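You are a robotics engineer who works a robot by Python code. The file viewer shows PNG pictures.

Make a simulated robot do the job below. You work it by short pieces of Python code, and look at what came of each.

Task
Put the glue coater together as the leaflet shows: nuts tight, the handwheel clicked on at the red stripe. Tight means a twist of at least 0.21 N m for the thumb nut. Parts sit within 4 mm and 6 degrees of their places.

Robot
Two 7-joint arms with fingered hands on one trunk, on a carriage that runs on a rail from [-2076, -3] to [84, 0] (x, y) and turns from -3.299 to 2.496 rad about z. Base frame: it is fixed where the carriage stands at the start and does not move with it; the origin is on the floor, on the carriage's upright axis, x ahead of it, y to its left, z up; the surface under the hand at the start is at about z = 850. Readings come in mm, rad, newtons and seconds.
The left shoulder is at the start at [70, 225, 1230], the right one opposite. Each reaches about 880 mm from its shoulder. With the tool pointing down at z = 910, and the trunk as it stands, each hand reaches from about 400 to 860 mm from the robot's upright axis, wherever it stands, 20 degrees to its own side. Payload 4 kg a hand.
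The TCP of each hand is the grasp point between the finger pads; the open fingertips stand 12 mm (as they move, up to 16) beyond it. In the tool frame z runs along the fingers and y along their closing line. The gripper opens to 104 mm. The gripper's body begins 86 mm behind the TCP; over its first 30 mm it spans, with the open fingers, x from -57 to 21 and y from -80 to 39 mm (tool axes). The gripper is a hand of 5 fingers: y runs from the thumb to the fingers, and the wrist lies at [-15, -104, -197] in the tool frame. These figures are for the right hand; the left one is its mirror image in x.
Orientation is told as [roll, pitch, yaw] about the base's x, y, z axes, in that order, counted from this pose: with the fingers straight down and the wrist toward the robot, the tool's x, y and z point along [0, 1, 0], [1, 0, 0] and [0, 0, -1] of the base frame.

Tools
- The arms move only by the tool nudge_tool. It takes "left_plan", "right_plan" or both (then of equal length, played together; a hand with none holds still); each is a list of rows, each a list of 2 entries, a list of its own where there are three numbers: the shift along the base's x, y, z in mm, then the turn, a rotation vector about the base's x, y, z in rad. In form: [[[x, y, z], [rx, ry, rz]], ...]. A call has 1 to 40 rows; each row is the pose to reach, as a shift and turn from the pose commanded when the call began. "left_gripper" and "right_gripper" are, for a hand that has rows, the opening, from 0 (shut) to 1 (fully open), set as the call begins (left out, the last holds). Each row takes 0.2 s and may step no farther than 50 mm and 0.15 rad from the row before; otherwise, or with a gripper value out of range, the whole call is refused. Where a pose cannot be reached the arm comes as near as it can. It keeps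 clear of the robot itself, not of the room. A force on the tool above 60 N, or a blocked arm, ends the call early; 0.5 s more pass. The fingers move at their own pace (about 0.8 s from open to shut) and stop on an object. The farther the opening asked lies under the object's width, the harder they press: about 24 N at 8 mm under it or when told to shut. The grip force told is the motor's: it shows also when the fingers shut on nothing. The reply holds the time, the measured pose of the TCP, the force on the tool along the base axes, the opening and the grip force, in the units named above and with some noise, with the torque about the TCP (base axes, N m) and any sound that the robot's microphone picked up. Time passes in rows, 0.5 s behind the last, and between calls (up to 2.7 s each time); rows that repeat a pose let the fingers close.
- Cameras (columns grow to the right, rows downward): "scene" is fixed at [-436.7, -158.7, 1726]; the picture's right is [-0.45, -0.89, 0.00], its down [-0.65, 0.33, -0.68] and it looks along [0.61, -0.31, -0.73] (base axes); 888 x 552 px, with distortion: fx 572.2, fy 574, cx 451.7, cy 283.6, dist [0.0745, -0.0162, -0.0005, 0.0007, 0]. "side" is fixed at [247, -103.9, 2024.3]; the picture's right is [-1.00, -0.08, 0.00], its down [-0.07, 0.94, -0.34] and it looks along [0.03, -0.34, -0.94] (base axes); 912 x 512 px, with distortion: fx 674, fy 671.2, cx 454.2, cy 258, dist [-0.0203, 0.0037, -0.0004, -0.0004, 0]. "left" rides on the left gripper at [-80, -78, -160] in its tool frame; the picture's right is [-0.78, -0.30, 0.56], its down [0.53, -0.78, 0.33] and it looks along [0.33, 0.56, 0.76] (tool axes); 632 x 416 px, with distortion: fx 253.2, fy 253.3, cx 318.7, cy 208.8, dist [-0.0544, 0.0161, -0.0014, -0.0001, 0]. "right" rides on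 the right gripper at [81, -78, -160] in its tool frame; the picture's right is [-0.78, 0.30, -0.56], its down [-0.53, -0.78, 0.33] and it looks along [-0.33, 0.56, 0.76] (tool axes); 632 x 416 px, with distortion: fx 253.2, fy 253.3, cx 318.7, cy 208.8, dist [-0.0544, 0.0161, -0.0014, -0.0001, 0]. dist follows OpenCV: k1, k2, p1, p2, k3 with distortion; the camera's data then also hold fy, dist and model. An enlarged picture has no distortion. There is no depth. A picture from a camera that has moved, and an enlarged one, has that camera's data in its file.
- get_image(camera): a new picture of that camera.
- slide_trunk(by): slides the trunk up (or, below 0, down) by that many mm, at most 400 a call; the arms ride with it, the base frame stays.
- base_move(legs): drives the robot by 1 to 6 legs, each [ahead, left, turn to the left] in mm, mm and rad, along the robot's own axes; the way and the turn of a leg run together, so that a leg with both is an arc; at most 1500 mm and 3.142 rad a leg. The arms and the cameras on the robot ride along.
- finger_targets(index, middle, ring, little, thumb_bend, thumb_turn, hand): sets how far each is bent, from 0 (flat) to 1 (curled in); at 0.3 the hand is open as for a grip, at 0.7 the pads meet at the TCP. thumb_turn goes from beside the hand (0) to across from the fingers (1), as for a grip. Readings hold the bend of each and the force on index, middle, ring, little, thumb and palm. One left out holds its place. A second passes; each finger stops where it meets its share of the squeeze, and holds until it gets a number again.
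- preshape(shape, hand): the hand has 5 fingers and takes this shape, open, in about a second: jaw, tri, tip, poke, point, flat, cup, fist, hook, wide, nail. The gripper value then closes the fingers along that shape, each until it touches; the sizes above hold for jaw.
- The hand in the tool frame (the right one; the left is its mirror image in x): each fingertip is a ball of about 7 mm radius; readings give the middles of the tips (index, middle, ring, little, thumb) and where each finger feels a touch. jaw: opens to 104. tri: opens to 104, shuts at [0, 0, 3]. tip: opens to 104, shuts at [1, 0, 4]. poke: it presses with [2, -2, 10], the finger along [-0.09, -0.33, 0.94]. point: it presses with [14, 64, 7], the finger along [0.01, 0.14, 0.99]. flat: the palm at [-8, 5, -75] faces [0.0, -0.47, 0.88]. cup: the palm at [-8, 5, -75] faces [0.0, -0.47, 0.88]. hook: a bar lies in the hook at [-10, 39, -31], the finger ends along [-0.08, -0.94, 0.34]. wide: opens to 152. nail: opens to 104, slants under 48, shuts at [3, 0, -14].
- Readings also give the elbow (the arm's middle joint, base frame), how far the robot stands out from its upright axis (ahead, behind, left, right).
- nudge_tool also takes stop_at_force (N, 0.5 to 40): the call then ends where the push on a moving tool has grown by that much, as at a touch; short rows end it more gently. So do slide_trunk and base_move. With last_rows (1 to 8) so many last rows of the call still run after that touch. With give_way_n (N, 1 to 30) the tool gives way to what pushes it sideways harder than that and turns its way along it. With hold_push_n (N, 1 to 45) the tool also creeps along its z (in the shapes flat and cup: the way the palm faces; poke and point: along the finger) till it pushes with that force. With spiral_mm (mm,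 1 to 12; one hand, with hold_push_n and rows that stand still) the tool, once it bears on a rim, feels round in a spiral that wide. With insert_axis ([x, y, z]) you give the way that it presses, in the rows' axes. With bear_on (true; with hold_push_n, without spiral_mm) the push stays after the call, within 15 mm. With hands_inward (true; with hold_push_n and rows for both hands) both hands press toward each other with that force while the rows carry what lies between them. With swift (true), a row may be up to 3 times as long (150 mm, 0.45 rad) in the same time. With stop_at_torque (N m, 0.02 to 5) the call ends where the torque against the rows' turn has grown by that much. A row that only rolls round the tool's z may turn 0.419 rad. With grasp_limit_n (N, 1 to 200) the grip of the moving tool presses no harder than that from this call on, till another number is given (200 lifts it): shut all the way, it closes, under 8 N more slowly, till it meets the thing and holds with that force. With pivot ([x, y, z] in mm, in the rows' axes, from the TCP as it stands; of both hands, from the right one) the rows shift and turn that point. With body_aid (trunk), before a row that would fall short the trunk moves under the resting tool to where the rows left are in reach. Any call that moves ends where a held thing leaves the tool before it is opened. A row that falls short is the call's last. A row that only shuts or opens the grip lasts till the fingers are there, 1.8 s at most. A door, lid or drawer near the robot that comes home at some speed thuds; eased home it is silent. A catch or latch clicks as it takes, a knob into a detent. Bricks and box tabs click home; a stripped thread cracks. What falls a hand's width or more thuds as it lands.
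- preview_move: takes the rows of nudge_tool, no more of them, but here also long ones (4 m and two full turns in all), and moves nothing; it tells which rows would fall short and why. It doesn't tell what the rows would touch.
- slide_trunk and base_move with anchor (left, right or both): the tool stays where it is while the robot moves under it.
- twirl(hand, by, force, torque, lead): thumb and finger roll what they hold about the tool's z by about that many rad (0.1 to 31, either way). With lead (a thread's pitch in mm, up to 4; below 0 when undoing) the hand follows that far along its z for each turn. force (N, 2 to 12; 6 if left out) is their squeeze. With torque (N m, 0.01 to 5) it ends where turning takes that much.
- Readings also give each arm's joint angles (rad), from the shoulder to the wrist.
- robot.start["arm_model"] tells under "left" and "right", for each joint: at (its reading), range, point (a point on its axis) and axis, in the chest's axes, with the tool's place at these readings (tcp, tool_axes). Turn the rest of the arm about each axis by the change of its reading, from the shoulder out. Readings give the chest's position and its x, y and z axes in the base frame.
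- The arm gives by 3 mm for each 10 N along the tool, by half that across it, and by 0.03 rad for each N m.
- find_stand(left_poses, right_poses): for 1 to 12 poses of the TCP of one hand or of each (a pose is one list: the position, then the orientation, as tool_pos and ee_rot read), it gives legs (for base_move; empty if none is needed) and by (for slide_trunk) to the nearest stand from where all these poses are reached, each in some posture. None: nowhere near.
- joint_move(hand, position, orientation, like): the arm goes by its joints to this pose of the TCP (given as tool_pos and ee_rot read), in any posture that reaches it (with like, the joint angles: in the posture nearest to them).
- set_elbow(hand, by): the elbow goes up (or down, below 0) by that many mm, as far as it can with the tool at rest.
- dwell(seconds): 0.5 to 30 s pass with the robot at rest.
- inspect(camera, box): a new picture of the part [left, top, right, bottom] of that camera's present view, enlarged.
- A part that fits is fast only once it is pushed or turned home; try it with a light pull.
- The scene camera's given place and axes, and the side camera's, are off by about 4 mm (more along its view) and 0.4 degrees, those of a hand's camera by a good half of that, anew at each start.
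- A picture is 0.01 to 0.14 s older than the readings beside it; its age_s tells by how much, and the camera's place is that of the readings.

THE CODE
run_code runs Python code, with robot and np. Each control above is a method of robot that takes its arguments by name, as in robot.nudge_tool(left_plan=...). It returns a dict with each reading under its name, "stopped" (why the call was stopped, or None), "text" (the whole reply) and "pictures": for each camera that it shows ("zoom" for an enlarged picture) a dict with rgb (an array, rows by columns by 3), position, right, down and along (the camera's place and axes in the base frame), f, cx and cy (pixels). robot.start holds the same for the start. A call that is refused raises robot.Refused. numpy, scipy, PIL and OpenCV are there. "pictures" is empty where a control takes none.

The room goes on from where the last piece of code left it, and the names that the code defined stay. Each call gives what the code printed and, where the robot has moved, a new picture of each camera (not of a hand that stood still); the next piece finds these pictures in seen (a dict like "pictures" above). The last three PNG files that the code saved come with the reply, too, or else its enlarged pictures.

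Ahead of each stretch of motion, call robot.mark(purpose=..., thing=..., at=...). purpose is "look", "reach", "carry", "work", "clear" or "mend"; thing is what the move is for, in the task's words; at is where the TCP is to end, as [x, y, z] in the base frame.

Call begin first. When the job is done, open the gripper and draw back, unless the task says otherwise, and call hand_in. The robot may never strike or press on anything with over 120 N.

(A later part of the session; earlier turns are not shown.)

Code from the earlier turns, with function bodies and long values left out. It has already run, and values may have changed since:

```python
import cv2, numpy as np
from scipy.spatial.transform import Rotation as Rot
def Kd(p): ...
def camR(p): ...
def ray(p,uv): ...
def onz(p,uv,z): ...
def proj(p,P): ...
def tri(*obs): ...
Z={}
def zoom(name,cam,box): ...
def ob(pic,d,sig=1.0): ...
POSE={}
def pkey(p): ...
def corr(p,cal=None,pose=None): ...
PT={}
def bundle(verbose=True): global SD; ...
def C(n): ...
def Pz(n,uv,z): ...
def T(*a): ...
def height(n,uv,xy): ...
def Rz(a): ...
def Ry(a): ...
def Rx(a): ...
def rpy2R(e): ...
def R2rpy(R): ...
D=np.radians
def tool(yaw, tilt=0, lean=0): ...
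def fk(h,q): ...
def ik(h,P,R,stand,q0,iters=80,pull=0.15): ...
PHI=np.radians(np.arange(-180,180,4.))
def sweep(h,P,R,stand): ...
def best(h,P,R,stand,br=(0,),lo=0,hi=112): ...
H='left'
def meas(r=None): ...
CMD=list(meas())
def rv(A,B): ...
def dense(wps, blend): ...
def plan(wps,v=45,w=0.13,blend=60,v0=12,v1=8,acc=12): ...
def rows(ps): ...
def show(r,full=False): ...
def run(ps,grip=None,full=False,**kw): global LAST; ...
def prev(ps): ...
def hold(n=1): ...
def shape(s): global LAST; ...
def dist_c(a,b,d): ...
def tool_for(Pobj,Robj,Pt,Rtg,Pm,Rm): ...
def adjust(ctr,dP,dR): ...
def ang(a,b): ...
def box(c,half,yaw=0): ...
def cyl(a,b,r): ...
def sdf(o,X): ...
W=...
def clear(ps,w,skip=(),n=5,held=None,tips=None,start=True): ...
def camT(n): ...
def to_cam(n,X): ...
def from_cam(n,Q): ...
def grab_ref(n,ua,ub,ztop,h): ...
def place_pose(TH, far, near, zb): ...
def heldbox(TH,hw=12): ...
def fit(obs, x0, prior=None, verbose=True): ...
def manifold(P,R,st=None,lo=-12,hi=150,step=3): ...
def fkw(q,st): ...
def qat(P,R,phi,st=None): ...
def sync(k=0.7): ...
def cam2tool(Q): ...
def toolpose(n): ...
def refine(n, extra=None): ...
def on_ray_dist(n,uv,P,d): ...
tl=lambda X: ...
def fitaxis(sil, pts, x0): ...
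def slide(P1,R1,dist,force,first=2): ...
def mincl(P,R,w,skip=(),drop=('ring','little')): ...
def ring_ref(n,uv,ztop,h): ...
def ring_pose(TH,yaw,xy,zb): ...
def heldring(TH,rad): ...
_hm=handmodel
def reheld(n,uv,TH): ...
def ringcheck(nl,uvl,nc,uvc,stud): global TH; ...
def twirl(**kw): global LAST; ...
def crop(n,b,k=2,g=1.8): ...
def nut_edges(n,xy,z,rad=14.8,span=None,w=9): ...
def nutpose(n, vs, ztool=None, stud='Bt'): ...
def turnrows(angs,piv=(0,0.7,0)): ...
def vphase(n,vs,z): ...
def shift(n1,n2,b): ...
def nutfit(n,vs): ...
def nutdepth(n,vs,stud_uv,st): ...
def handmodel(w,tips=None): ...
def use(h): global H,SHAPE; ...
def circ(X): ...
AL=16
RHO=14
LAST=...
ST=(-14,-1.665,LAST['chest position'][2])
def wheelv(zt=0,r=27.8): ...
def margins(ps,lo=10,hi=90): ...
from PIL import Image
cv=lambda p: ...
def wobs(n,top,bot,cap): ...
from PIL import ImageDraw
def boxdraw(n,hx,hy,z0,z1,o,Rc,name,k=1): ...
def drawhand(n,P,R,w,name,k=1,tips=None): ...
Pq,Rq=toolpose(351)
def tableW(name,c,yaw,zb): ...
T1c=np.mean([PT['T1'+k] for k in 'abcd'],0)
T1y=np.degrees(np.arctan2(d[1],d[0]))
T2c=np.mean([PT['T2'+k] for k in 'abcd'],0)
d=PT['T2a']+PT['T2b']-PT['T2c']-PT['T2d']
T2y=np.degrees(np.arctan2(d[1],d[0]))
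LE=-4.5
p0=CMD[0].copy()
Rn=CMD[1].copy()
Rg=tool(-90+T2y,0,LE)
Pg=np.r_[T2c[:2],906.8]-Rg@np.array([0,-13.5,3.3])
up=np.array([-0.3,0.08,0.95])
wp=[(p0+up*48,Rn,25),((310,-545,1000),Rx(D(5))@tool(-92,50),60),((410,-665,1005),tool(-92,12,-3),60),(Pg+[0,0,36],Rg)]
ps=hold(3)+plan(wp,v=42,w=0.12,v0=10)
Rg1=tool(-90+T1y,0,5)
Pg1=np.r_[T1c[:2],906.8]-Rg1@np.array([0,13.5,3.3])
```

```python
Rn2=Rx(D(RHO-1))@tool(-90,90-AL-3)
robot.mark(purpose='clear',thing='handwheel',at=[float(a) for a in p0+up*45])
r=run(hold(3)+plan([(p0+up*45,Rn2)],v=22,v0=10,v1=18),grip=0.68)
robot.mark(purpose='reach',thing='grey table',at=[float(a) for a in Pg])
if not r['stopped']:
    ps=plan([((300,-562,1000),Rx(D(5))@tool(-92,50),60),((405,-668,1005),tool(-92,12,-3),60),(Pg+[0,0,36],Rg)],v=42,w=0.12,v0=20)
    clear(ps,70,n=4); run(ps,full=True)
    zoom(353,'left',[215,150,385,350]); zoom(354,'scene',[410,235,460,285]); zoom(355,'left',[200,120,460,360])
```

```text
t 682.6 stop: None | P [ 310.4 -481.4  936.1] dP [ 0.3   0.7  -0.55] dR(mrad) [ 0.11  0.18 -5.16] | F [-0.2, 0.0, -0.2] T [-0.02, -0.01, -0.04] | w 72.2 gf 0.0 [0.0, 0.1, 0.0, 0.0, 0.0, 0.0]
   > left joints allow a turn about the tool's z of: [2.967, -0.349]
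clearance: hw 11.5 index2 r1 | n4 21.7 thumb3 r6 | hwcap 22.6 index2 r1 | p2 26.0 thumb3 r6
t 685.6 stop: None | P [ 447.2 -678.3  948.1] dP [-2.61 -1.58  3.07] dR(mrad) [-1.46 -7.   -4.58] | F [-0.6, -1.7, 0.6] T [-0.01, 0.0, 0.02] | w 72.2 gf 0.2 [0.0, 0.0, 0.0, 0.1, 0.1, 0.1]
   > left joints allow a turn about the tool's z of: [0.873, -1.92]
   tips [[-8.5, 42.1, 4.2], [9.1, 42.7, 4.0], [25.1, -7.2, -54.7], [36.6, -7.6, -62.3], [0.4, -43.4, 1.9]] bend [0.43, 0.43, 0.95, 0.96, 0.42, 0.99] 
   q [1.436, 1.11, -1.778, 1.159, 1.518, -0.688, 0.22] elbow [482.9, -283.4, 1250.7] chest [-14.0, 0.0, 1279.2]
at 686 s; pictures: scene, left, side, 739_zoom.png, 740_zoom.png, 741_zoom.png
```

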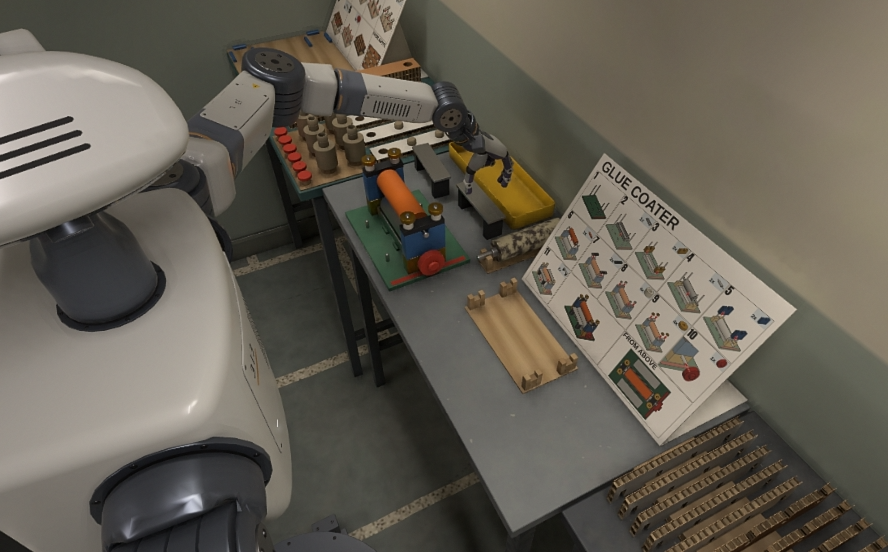

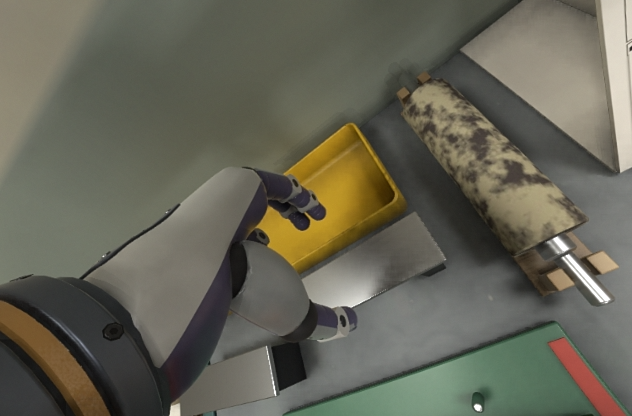

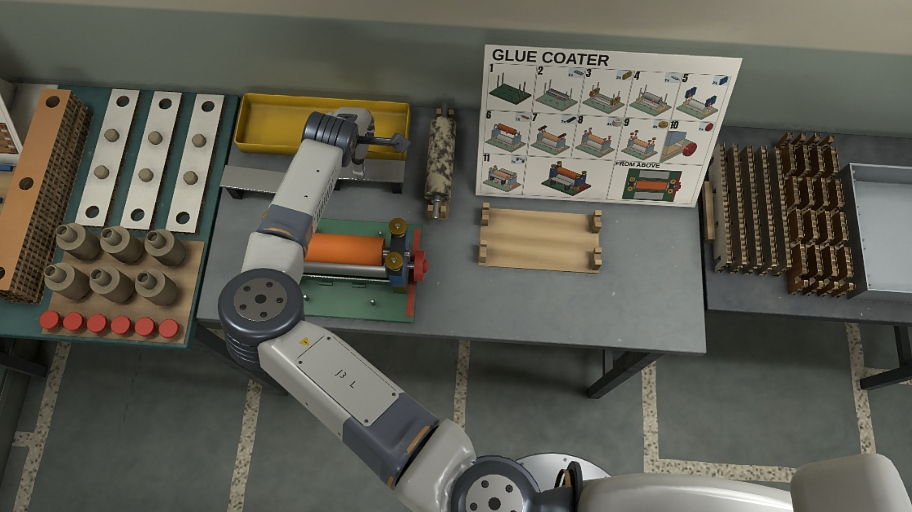

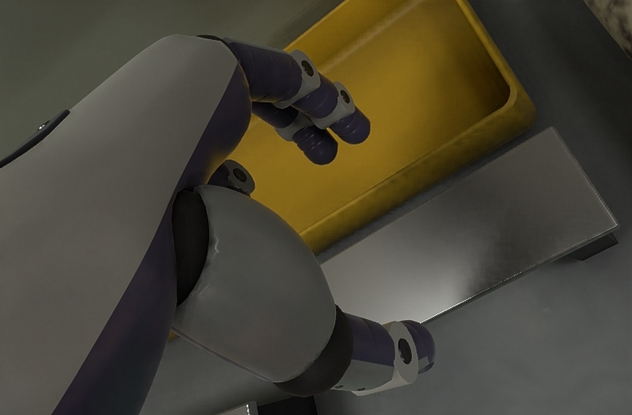

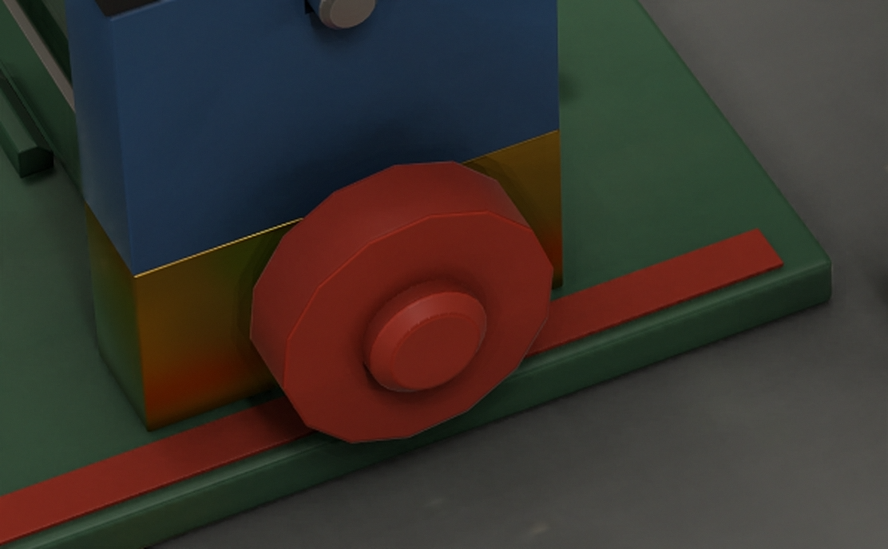

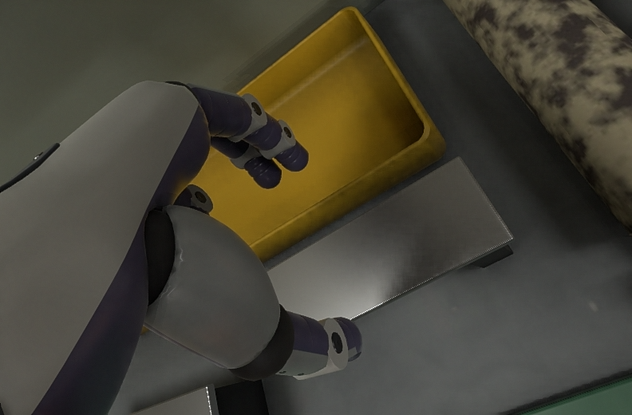

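```python
zoom(356,'scene',[445,130,530,200]); zoom(357,'left',[380,190,632,416]); zoom(358,'side',[395,240,445,292])
print(proj(C(357),[PT['T2c'],PT['T2d'],PT['cD'],PT['pinD']]))
```

```text
[[214.23  37.35]
 [272.07 121.99]
 [482.57 242.69]
 [336.9  398.63]]
at 686 s; pictures: 743_zoom.png, 744_zoom.png, 745_zoom.png
```

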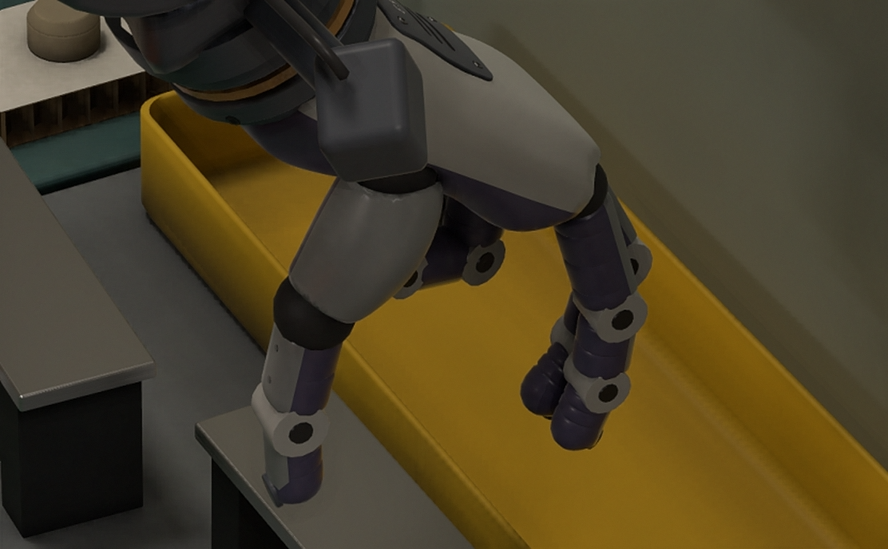

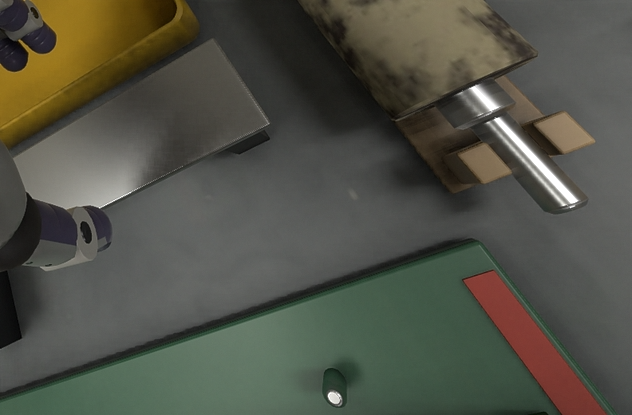

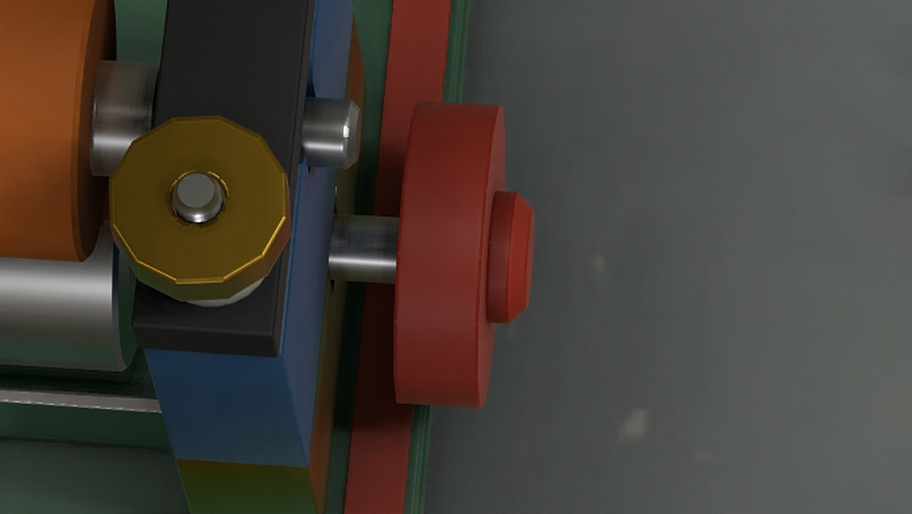

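```python
for uv,(y,z) in [((415,103),(-512,906)),((499,106),(-512,906)),((396,403),(-460,886)),((484,407),(-460,886)),((328,250),(-486,902))]:
    o_,v_=ray(C(358),uv); t=(z-o_[2])/v_[2]; print(o_+v_*t)
ob(357,{'T2c':(215,38),'T2d':(270,124),'pinD':(335,398)}); ob(357,{'cD':(479,242)},2); refine(357)
for n in (353,355): POSE[pkey(Z[n])]=POSE[pkey(Z[357])]
Pa,Ra=toolpose(357); print(Pa,rv(Ra,CMD[1])*1e3,'cmd',CMD[0])
for nm,a,b in [('iPIP',(307,68),(623,319)),('iDIP',(345,97),(608,392)),('tIP',(405,351),(301,432))]:
    X,e=T((353,a),(356,b)); print(nm,Ra.T@(X-Pa),e)
def onx(n,uv,x):
    o_,v_=ray(C(n),uv); o_=Ra.T@(o_-Pa); v_=Ra.T@v_; return (o_+v_*(x-o_[0])/v_[0]).round(1)
print('thumb MP ball',onx(356,(313,313),0),'r',40*1150/C(356)['f'],'scale',1150/C(356)['f'],np.linalg.norm(Pa-C(356)['position']))
for nm,uv,x in [('t outer IP',(252,405),0),('t outer MP',(274,310),0),('t outer meta',(290,270),0),('t tip',(293,478),0),('i tip',(578,424),-8.5),('i PIP outer',(645,310),-17),('i DIP outer',(630,385),-16)]: print(nm,onx(356,uv,x))
zoom(359,'side',[620,162,690,204])
```

```text
[ 338.91 -510.37  906.  ]
[ 323.73 -510.9   906.  ]
[ 338.76 -459.79  886.  ]
[ 322.82 -460.19  886.  ]
[ 352.29 -482.62  902.  ]
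pose corr [ 0.12 -0.36 -0.57 -0.08  0.35 -0.3 ] res [1.3 1.2 0.3 0.9]
[ 448.04 -675.68  946.71] [-3.38 -6.06 -5.7 ] cmd [ 449.81 -676.72  945.03]
iPIP [-18.33  45.02 -37.49] [0.4, 0.4]
iDIP [-17.06  44.75 -12.57] [0.5, 0.5]
tIP [-10.27 -49.19 -20.06] [0.1, 0.1]
thumb MP ball [  0.  -42.9 -50.2] r 10.130150410711535 scale 0.25325376026778834 1286.9520991435177
t outer IP [  0.  -59.1 -24.7]
t outer MP [  0.  -55.2 -54.2]
t outer meta [ -0.  -51.4 -65.9]
t tip [  0.  -43.8   3.8]
i tip [-8.5 42.9  3.1]
i PIP outer [-17.   53.1 -37.9]
i DIP outer [-16.   53.  -12.4]
at 686 s; pictures: 746_zoom.png
```

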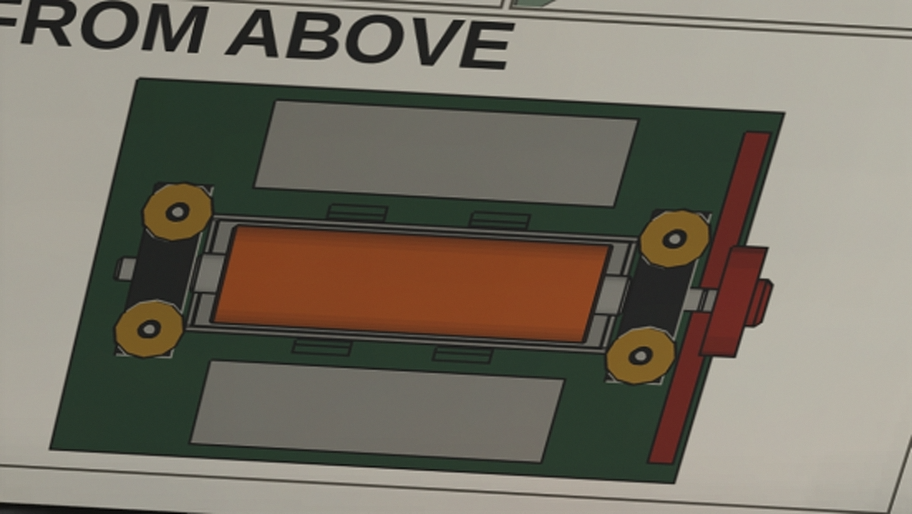

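```python
src=np.array([(138,78),(785,113),(675,483),(50,449),(178,212),(675,239),(641,356),(149,329)],float)
dst=np.array([PT[k][:2] for k in ('cB','cD','cC','cA','Bt','Dt','Ct','At')])
Hm,_=cv2.findHomography(src,dst); f_=lambda p:cv2.perspectiveTransform(np.array(p,float).reshape(-1,1,2),Hm).reshape(-1,2).round(1)
print(f_(src)-dst)
print('wheel',f_([(733,246),(768,248),(700,355),(735,357),(772,285)]).tolist())
print('tables',f_([(276,100),(638,119),(614,207),(254,187),(211,361),(565,379),(542,463),(190,443)]).tolist())
print('orange',f_([(237,226),(612,246)]).tolist())
```

```text
[[ 0.41 -0.47]
 [-0.21 -0.43]
 [-0.56 -0.12]
 [ 0.63 -0.19]
 [-1.02  0.82]
 [ 0.49  0.69]
 [ 0.57 -0.16]
 [-0.34 -0.17]]
wheel [[340.1, -512.1], [325.4, -512.1], [340.2, -456.9], [325.4, -456.9], [319.1, -493.9]]
tables [[544.4, -570.6], [394.4, -571.2], [393.9, -528.0], [544.5, -527.8], [544.3, -440.1], [393.8, -441.0], [393.3, -397.4], [544.6, -397.6]]
orange [[547.5, -508.2], [390.1, -508.8]]
at 686 s; pictures: none, as the robot has not moved
```

```python
def ft(**kw):
    global LAST
    LAST=robot.finger_targets(hand=H,**kw); show(LAST,True)
ft(index=0.60,middle=0.60,thumb_bend=0.385)
tips=np.array(LAST['left_fingertips']); ymid=(tips[:2,1].mean()+tips[4,1])/2; print('mid',ymid)
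zoom(360,'scene',[445,130,530,200]); zoom(361,'left',[215,150,385,350])
```

```text
t 686.6 stop: None | P [ 447.9 -677.4  947.5] dP [-1.91 -0.68  2.47] dR(mrad) [-3.45 -8.02 -2.65] | F [0.3, -0.4, 0.3] T [0.03, -0.01, 0.0] | w 54.9 gf 0.1 [0.0, 0.0, 0.1, 0.0, 0.0, 0.0]
   > left_mean force: [0.12, -0.11, 0.05]
   > right_mean force: [-0.17, -0.11, -0.03]
   tips [[-5.8, 20.5, 4.1], [11.1, 20.0, 4.7], [25.1, -7.2, -54.7], [36.6, -7.6, -62.3], [1.1, -49.5, 3.1]] bend [0.6, 0.6, 0.95, 0.96, 0.37, 0.99] 
   q [1.438, 1.112, -1.778, 1.162, 1.511, -0.688, 0.225] elbow [483.8, -281.6, 1254.5] chest [-14.3, 0.0, 1279.2]
mid -14.625
at 687 s; pictures: scene, left, side, 748_zoom.png, 749_zoom.png
```

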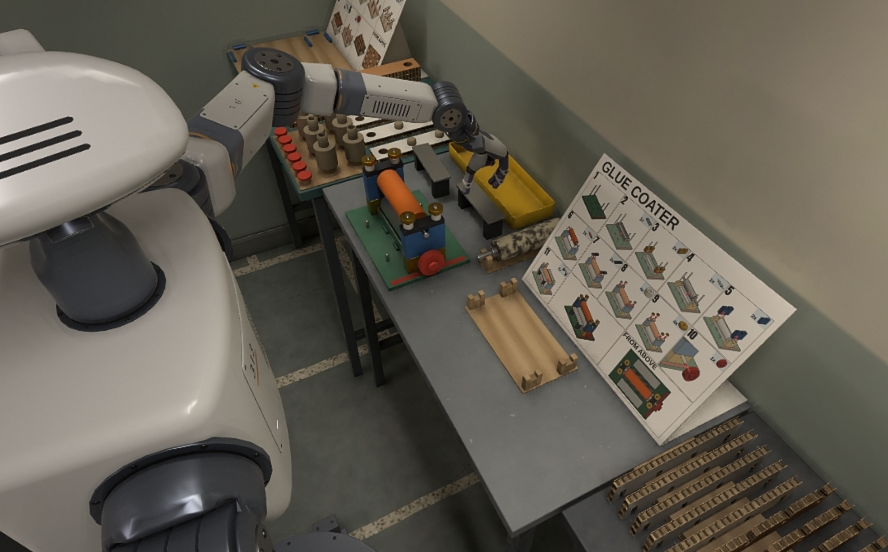

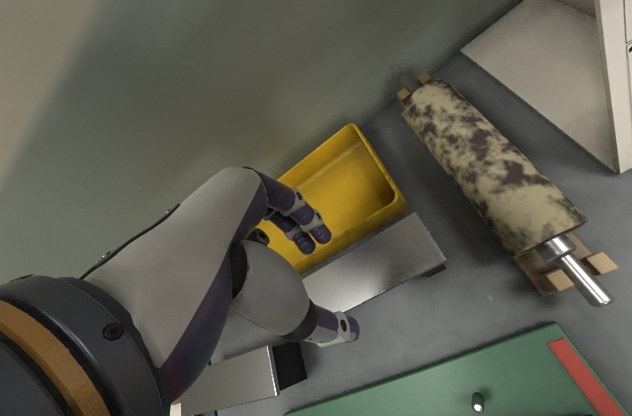

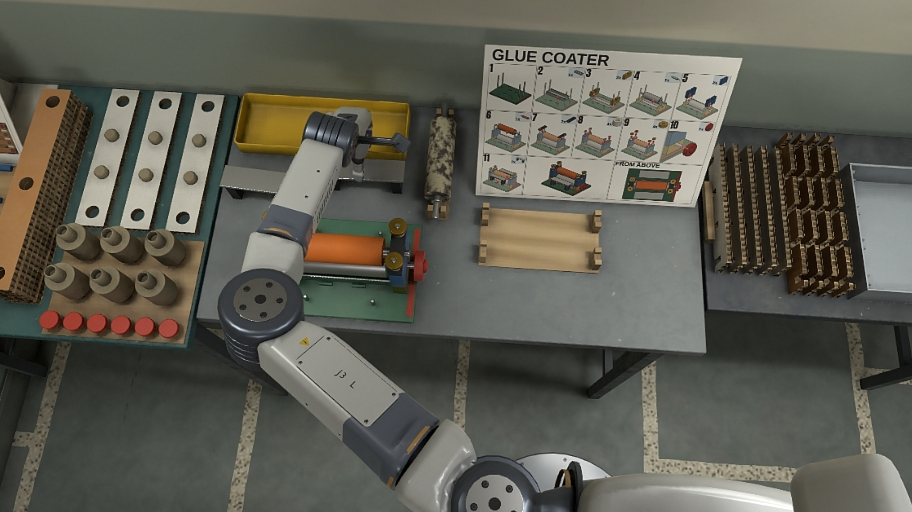

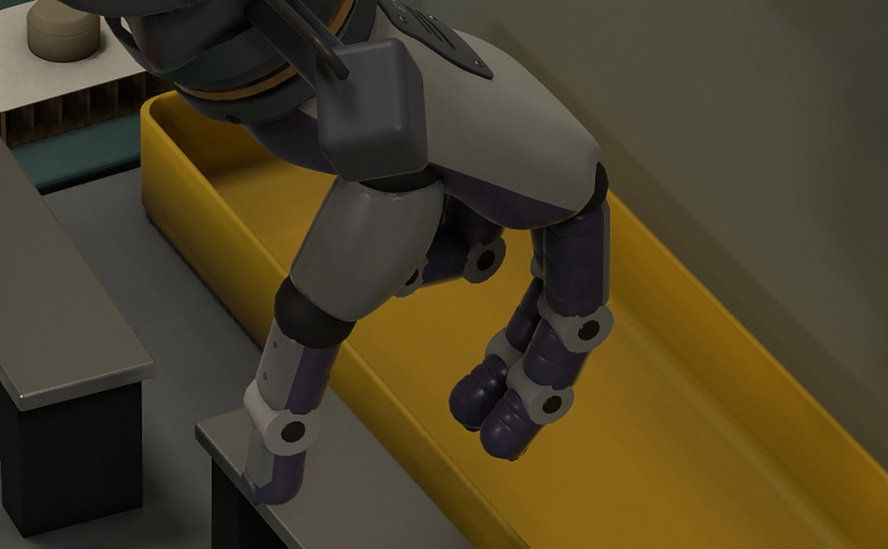

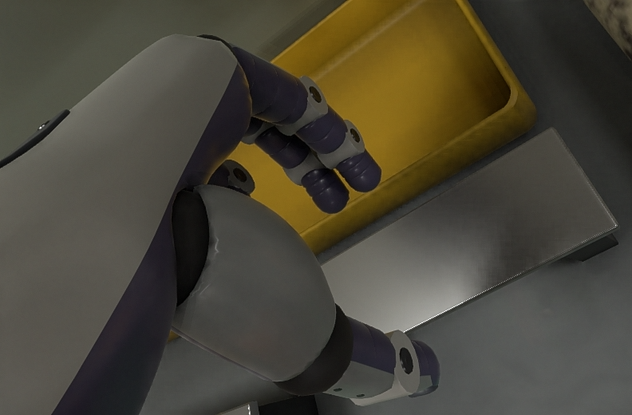

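```python
LE=-3.5
Rg=tool(-90+T2y,0,LE); Pg=np.r_[T2c[:2],906.8]-Rg@np.array([1.0,-14.6,3.7])
err=Pa-CMD[0]; dRe=rv(Ra,CMD[1]); print(Pg,err)
Rc_=Rot.from_rotvec(-0.7*dRe).as_matrix()@Rg
P1=Pg-0.9*err
run(plan([(P1+[0,0,18],Rc_,8),(P1,Rc_)],v=14,v0=8,v1=4,acc=5),full=True)
zoom(362,'scene',[445,140,530,240]); zoom(363,'left',[290,180,632,416])
print(proj(C(363),[PT['T2c'],PT['T2d'],PT['cD'],PT['pinD']]))
```

```text
[ 448.83 -677.81  909.6 ] [-1.77  1.04  1.68]
t 687.9 stop: None | P [ 448.  -679.2  909.9] dP [-2.42 -0.45  1.81] dR(mrad) [-1.44 -5.22 -7.09] | F [0.2, 0.0, 0.8] T [0.01, 0.0, 0.02] | w 54.5 gf 0.2 [0.1, 0.1, 0.1, 0.1, 0.0, 0.1]
   > left joints allow a turn about the tool's z of: [0.0, -1.745]
   tips [[-6.2, 20.8, 4.2], [11.1, 20.0, 4.7], [25.1, -7.2, -54.7], [36.6, -7.6, -62.3], [1.1, -49.5, 3.1]] bend [0.6, 0.6, 0.95, 0.96, 0.37, 0.99] 
   q [1.347, 1.075, -1.766, 1.1, 1.536, -0.595, 0.202] elbow [474.4, -290.1, 1234.5] chest [-14.2, -0.2, 1279.2]
[[215.63  36.66]
 [280.02 132.54]
 [528.74 278.04]
 [355.29 463.78]]
at 688 s; pictures: scene, left, side, 752_zoom.png, 753_zoom.png
```

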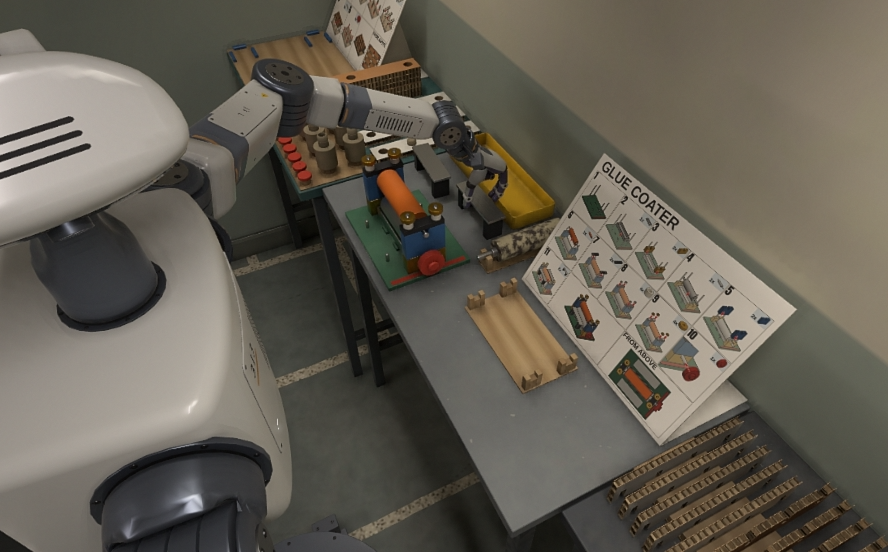

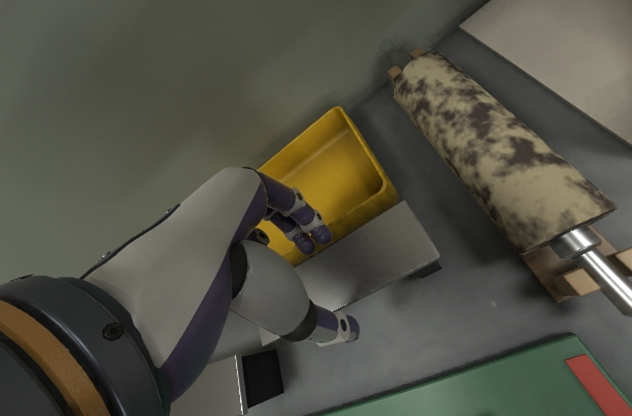

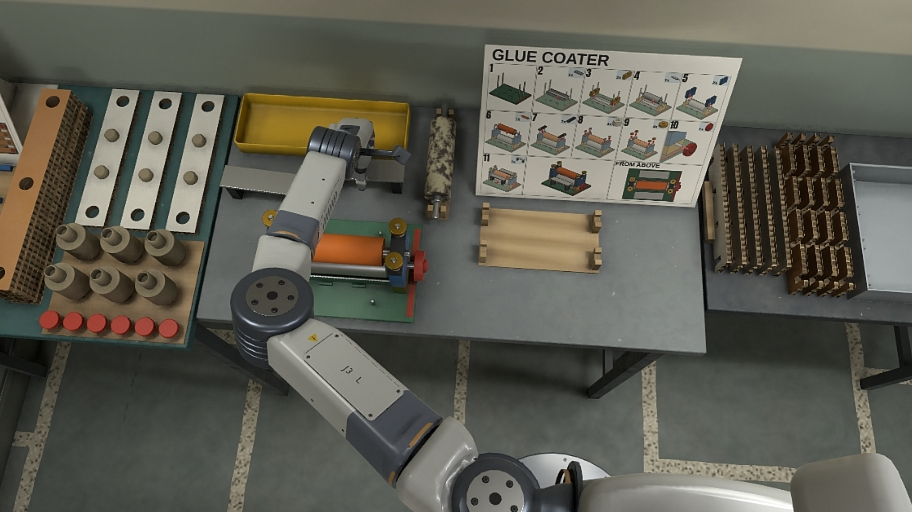

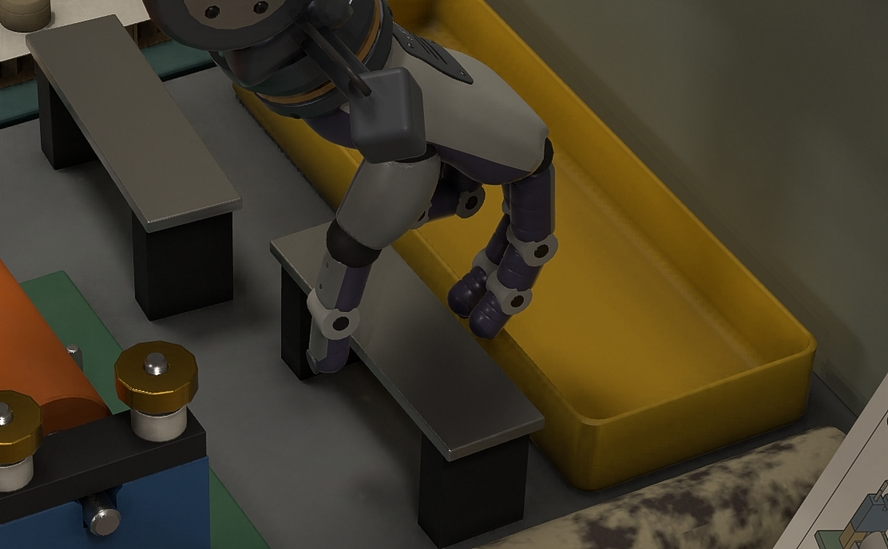

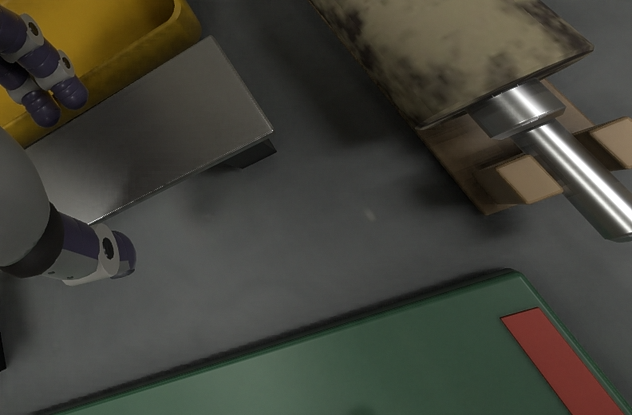

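```python
ob(363,{'T2c':(211,35),'T2d':(274,131)}); ob(363,{'cD':(519,273)},2.5); 
zoom(364,'left',[180,250,400,416]); print(proj(C(364),[PT['T2a'],PT['T1c'],PT['T1d']]))
refine(363); Pa,Ra=toolpose(363); print(Pa,rv(Ra,Rg)*1e3,'want',Pg)
tips=np.array(LAST['left_fingertips']); print((tips[[0,1,4]]@Ra.T+Pa).round(1))
print('scene check',proj(C(362),tips[[0,1,4]]@Ra.T+Pa).round(0).tolist(), proj(C(362),[PT['T2a'],PT['T2c'],PT['T2d']]).round(0).tolist())
```

```text
[[255.2  236.31]
 [189.98 259.21]
 [206.11 414.89]]
pose corr [ 1.2   0.42 -0.95 -0.42  1.03  0.03] res [0.5 0.6 1. ]
[ 447.92 -677.99  909.77] [ 0.38 -0.46 -2.33] want [ 448.83 -677.81  909.6 ]
[[ 441.9 -698.6  904.3]
 [ 459.2 -697.6  903.9]
 [ 448.5 -628.4  909.7]]
scene check [[488.0, 323.0], [465.0, 301.0], [329.0, 353.0]] [[270.0, 242.0], [543.0, 419.0], [449.0, 453.0]]
at 688 s; pictures: 755_zoom.png
```

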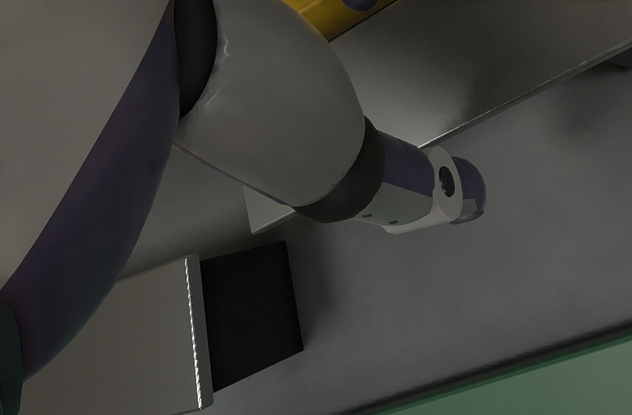

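```python
ctr=np.r_[T2c[:2],906.8]
P1,R1=adjust(ctr,[0.6,0,0.0],Rx(D(-2.0)))
print(R2rpy(R1),R2rpy(CMD[1]))
run([(P1,R1)]*2)
ft(index=0.76,middle=0.76,thumb_bend=0.54)
zoom(365,'scene',[445,140,530,240]); zoom(366,'left',[290,180,632,416])
```

```text
[-0.    0.03 -1.55] [-0.    0.06 -1.55]
t 689.0 stop: None | P [ 449.8 -678.6  911.2] dP [-1.22  0.09  2.56] dR(mrad) [ 4.43 -2.73 -5.82] | F [0.4, 0.9, 0.2] T [-0.02, 0.0, 0.07] | w 54.5 gf 0.1 [0.0, 0.1, 0.0, 0.0, 0.0, 0.0]
   > left joints allow a turn about the tool's z of: [0.0, -1.92]
t 690.6 stop: None | P [ 449.8 -679.   911.6] dP [-1.22 -0.31  2.96] dR(mrad) [ 4.43 -2.73 -5.82] | F [-0.5, 0.4, -0.9] T [-0.01, 0.01, -0.01] | w 38.9 gf 16.6 [9.0, 8.0, 0.0, 0.0, 17.0, 0.0]
   > left_mean force: [0.0, 0.16, 0.02]
   > right_mean force: [0.01, 0.03, -0.02]
   tips [[-7.3, 11.5, 2.8], [11.2, 10.7, 2.5], [25.1, -7.2, -54.7], [36.6, -7.6, -62.3], [-3.2, -41.5, 2.8]] bend [0.68, 0.69, 0.95, 0.96, 0.49, 0.98] 
   q [1.34, 1.093, -1.765, 1.122, 1.518, -0.562, 0.22] elbow [479.3, -286.0, 1235.5] chest [-14.1, -0.2, 1279.2]
at 691 s; pictures: scene, left, side, 758_zoom.png, 759_zoom.png
```

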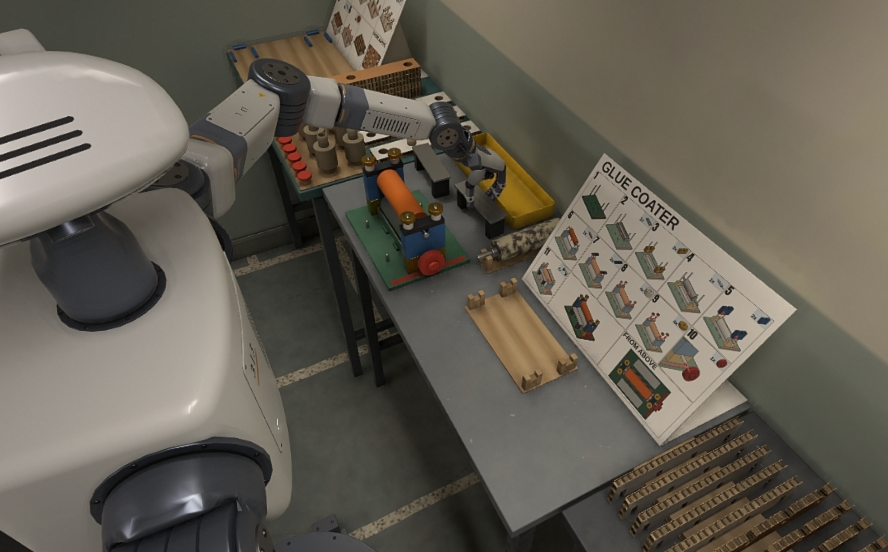

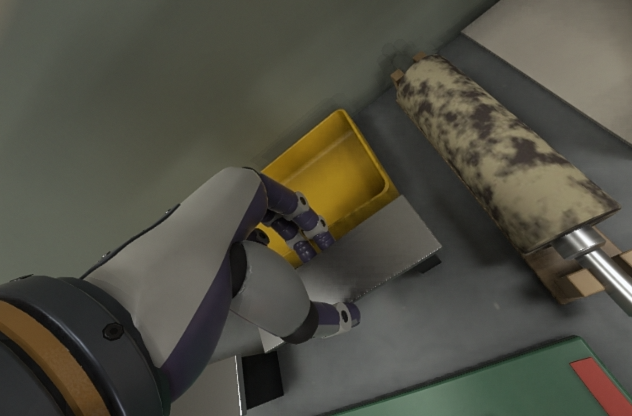

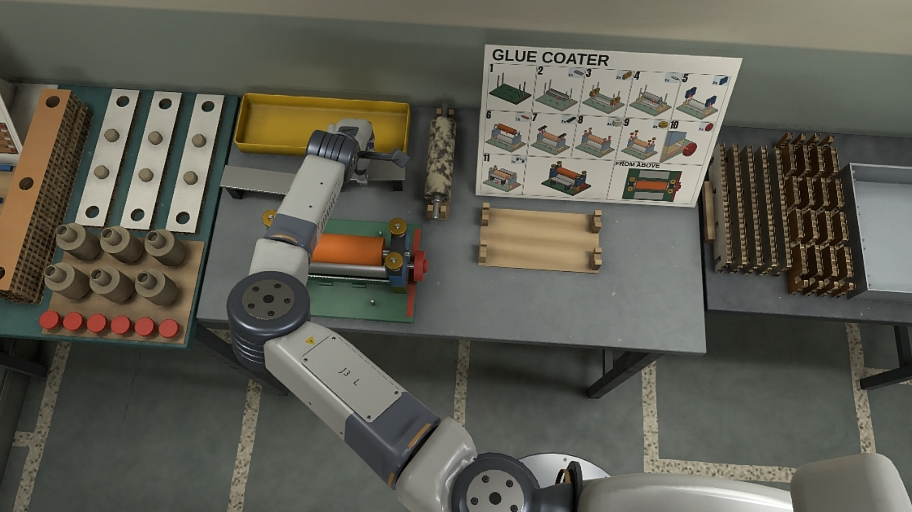

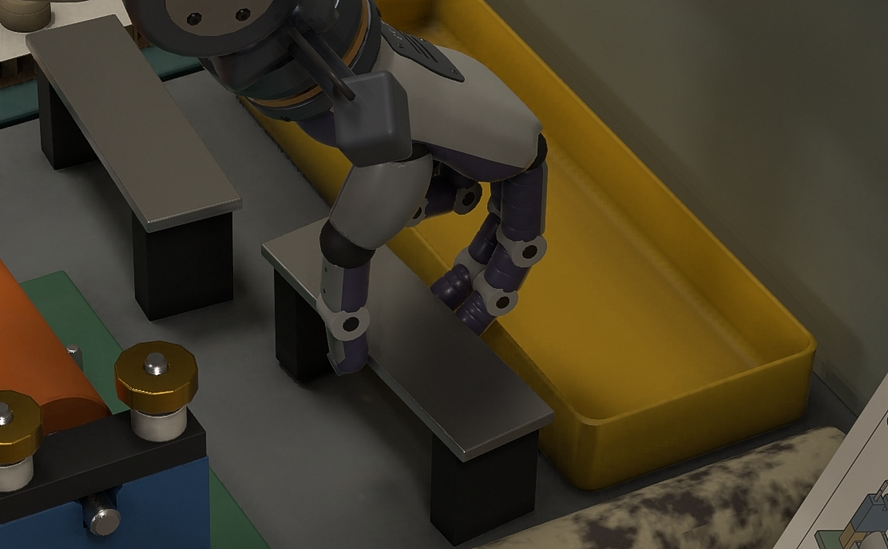

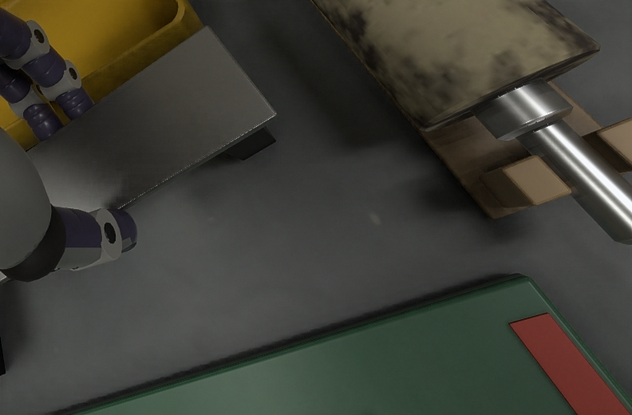

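```python
TA,TB,TC,TD=[np.array(p,float) for p in [(75,21.5,0),(75,-21.5,0),(-75,-21.5,0),(-75,21.5,0)]]
LG=lambda x,y:np.array([x,y,-59.])
zoom(367,'left',[180,250,400,416]); zoom(368,'side',[318,152,412,198])
ob(366,{'cD':(523,278)},2.5)
print(proj(C(367),[PT['T1c'],PT['T1d']]))
Image.fromarray(crop(366,(180,10,300,170),4)).save('a.png')
```

```text
[[190.31 260.2 ]
 [203.44 418.14]]
at 691 s; pictures: a.png
```

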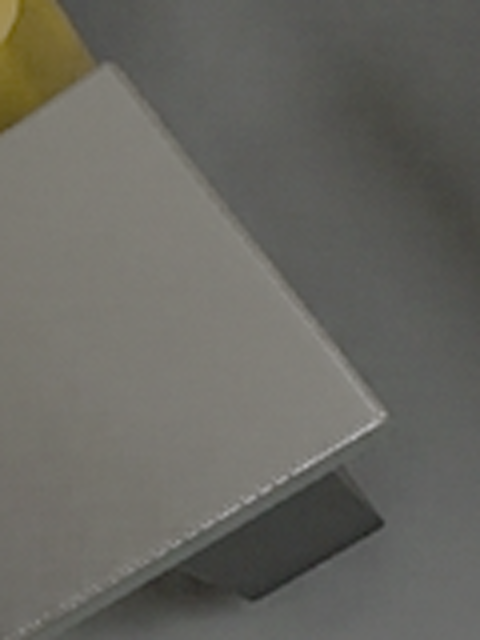

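```python
Image.fromarray(crop(367,(150,150,400,416),2)).save('a.png'); Image.fromarray(crop(368,(0,0,912,512),1)).save('b.png'); Image.fromarray(crop(365,(240,200,580,549),2)).save('c.png')
```

```text
at 691 s; pictures: a.png, b.png, c.png
```

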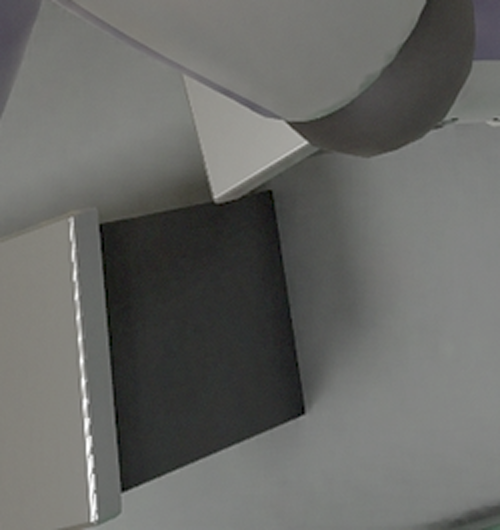

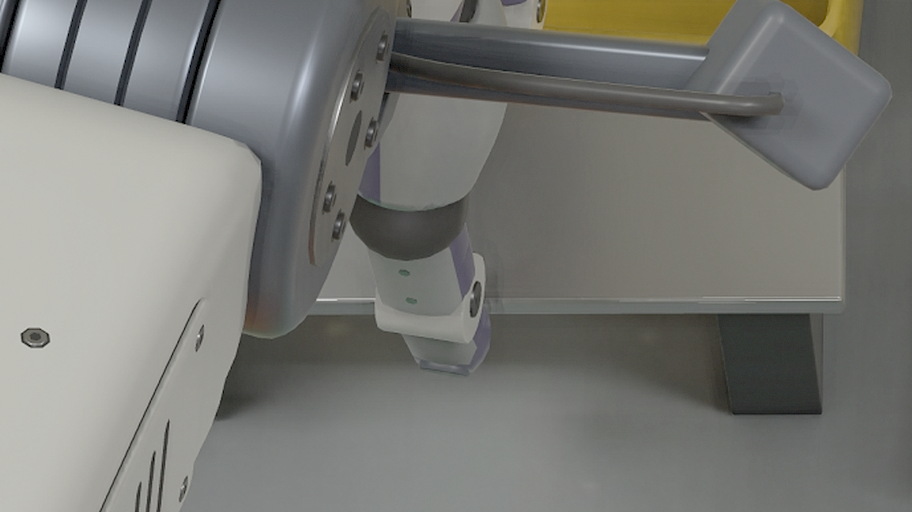

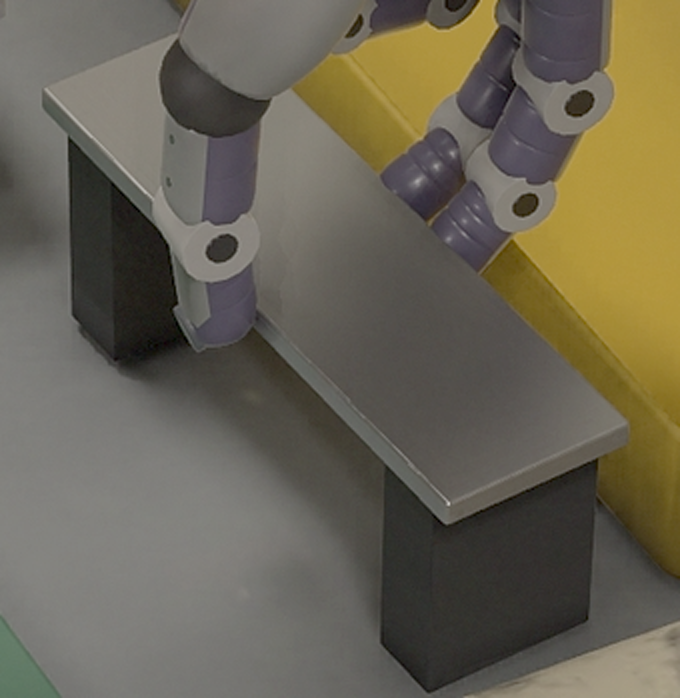

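```python
ob(367,{'T1c':(186,259),'T1d':(197,411)},2); refine(366); Pa,Ra=toolpose(366); print(Pa)
A=np.array
obsT=[(366,TC,A((206.6,25.2))),(366,TD,A((276.3,113.5))),(366,LG(-69,19.5),A((276,140.5))),(366,LG(-51,19.5),A((243,160))),(367,TA,A((258.5,249.5))),
(368,TD,A((843,300))),(368,LG(-69,19.5),A((821,414))),(368,LG(-51,19.5),A((733,414))),
(365,TA,A((261.5,245))),(365,TD,A((464,451.5))),(365,TC,A((554,412))),(365,LG(-69,19.5),A((454.5,545.5))),(365,LG(-69,-19.5),A((534.5,510))),(365,LG(-51,19.5),A((430.5,521.5)))]
Pt,Rt=fit(obsT,(T2c,np.eye(3)))
Ph_,Rh_=fit(obsT[:5],(Pt,Rt))
TT=(Ra.T@(Pt-Pa),Ra.T@Rt); print('table in tool',TT[0]); print((np.array(LAST['left_fingertips'])[[0,1,4]]@Ra.T+Pa-Pt)@Rt)
```

```text
pose corr [ 1.52  0.49 -1.17 -0.5   1.5  -0.24] res [1.7 1.2 1.3]
[ 448.21 -678.14  910.6 ]
fit [ 447.57 -662.34  912.05] rpy [-2.01 -1.07  4.88] res [0.9 2.1 0.8 0.9 2.8 0.6 2.7 1.7 0.6 0.8 0.5 2.7 2.  1. ]
fit [ 447.19 -662.77  910.6 ] rpy [-1.57 -1.68  5.21] res [0.6 0.5 0.6 0.4 0.2]
table in tool [ -0.47 -15.85  -0.91]
[[ -8.92 -26.45  -5.38]
 [  9.59 -27.03  -5.49]
 [ -0.88  25.98  -1.9 ]]
at 691 s; pictures: none, as the robot has not moved
```

```python
def chainS(nm,pts,rs):
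    S=[];N=[]
    for i in range(len(pts)-1):
        for t in np.linspace(0,1,5): S.append(np.r_[(1-t)*np.array(pts[i],float)+t*np.array(pts[i+1]),(1-t)*rs[i]+t*rs[i+1]]); N.append(nm+str(i))
    return S,N
def customhand(yt,yi,ym=None,yr=None):
    # thumb tip y (negative), index tip y, middle / ring tip y (None: curled)
    S0,N0=_hm(40); keep=[i for i,n in enumerate(N0) if n.startswith(('palm','cuff'))]; S=[S0[i] for i in keep]; N=[N0[i] for i in keep]
    def add(a): S.extend(a[0]); N.extend(a[1])
    k=yt+43.5
    add(chainS('thumb',[(0,-28,-92),(-3,-36+0.1*k,-70),(-1,-43+0.15*k,-50),(0,-49.2+0.55*k,-20),(0,yt,3)],[19,17,11.5,9.5,7.3]))
    k=yi-42.5; add(chainS('index',[(-13,24,-78),(-9,45+0.33*k,-37.5),(-8,44.8+0.66*k,-12.5),(-6,yi,4)],[10.5,8.3,8.3,7.3]))
    if ym is not None: k=ym-42.5; add(chainS('middle',[(8,29,-81),(10,57+0.33*k,-36),(10.5,50+0.66*k,-12),(11,ym,4)],[10.5,8.3,8.3,7.3]))
    else: add(chainS('curled',[(8,29,-81),(9,40,-38),(9,14,-36),(9,-6,-50)],[10.5,9,9,8]))
    if yr is not None: k=yr-42.5; add(chainS('ring',[(30,24,-80),(28,49+0.33*k,-40),(28,47+0.66*k,-16),(27.5,yr,0.3)],[10.5,8.3,8.3,7.3]))
    else: add(chainS('curled',[(30,24,-80),(29,32,-45),(27,12,-42),(26,-6,-55)],[10.5,9,9,8]))
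    add(chainS('curled',[(48,15,-80),(46,26,-52),(44,10,-48),(37,-8,-60)],[10.5,9,9,8]))
    add(chainS('cam',[(0,-88,-172),(-85,-85,-169)],[9,9])); S.append(np.array([-85,-85,-169,21.])); N.append('cambox')
    return np.array(S),N
_handmodel_sym=handmodel; CUST=None
def handmodel(w,tips=None): return customhand(*CUST) if CUST else _handmodel_sym(w,tips)
def heldtable(TT):
    p=[(x,y,-2.5,2.5) for x in np.linspace(-72.5,72.5,9) for y in(-19,19)]+[(x,y,z,2.5) for x in(-66.5,-53.5,53.5,66.5) for y in(-17,17) for z in(-20,-38,-56.5)]
    p=np.array(p,float); return np.c_[p[:,:3]@TT[1].T+TT[0],p[:,3]]
def tablepose(side,zb,tilt=0,dy=0):
    a,b=(PT['pinB'],PT['pinD']) if side=='far' else (PT['pinA'],PT['pinC'])
    s=1 if side=='far' else -1
    R=Rz(np.arctan2(a[1]-b[1],a[0]-b[0]))@Rx(D(s*tilt)); return np.r_[((a+b)/2)[:2],zb]+[0,-s*dy,0]+R@[0,0,59],R
def handfor(TT,tp): R=tp[1]@TT[1].T; return tp[0]-R@TT[0],R
CUST=(-41.5,11.5,10.7)
Pm=0.5*(Pt+Ph_); Rm=Rot.from_matrix([Rt,Rh_]).mean().as_matrix(); TT=(Ra.T@(Pm-Pa),Ra.T@Rm)
for tl in (0,2,3,4,5): 
    print(tl,end=' '); clear([handfor(TT,tablepose('far',884,tl)),handfor(TT,tablepose('far',874,tl*0.6)),handfor(TT,tablepose('far',862.3,0))],0,held=heldtable(TT),skip=('T2','T2+','T2-','pinB','pinD','base'),start=False,n=4)
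Phv,Rhv=handfor(TT,tablepose('far',891,4,2)); err=Pa-CMD[0]; print(err,Phv,R2rpy(Rhv))
p0=CMD[0].copy()
ps=plan([(p0+[0,0,34],CMD[1],25),(Phv+[-4,-25,8],Rhv,25),(Phv,Rhv)],v=26,w=0.06,v0=6,v1=5,acc=7); prev(ps)
clear(ps[1:],0,held=heldtable(TT),skip=('T2','T2+','T2-'),start=False,n=6); print(A([p for p,_ in ps]).round(0))
```

```text
0 clearance: orange 0.3 thumb2 r1 | bench 11.8 HELD r2 | steel 13.8 thumb3 r2 | tray 14.9 HELD r1
2 clearance: orange 2.3 thumb2 r1 | bench 11.8 HELD r2 | steel 13.8 thumb3 r2 | tray 14.9 HELD r2
3 clearance: orange 3.0 thumb2 r2 | bench 11.8 HELD r2 | steel 13.8 thumb3 r2 | tray 14.9 HELD r2
4 clearance: orange 3.0 thumb2 r2 | bench 11.8 HELD r2 | steel 13.8 thumb3 r2 | tray 14.9 HELD r2
5 clearance: orange 3.0 thumb2 r2 | bench 11.8 HELD r2 | steel 13.8 thumb3 r2 | tray 14.9 HELD r2
[-2.81  0.55  1.96] [ 468.46 -571.58  947.58] [-0.04  0.13 -1.65]
8 rows: every row is in reach
clearance: orange 9.8 thumb2 r6 | pinD 12.7 HELD r5 | pinB 12.7 HELD r5 | b2 19.4 HELD r6 | tray 19.6 HELD r6 | bench 19.7 HELD r1
[[ 451. -679.  916.]
 [ 451. -677.  931.]
 [ 454. -662.  945.]
 [ 458. -637.  949.]
 [ 462. -612.  953.]
 [ 465. -591.  952.]
 [ 467. -578.  950.]
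 [ 468. -572.  948.]]
at 691 s; pictures: scene, side
```

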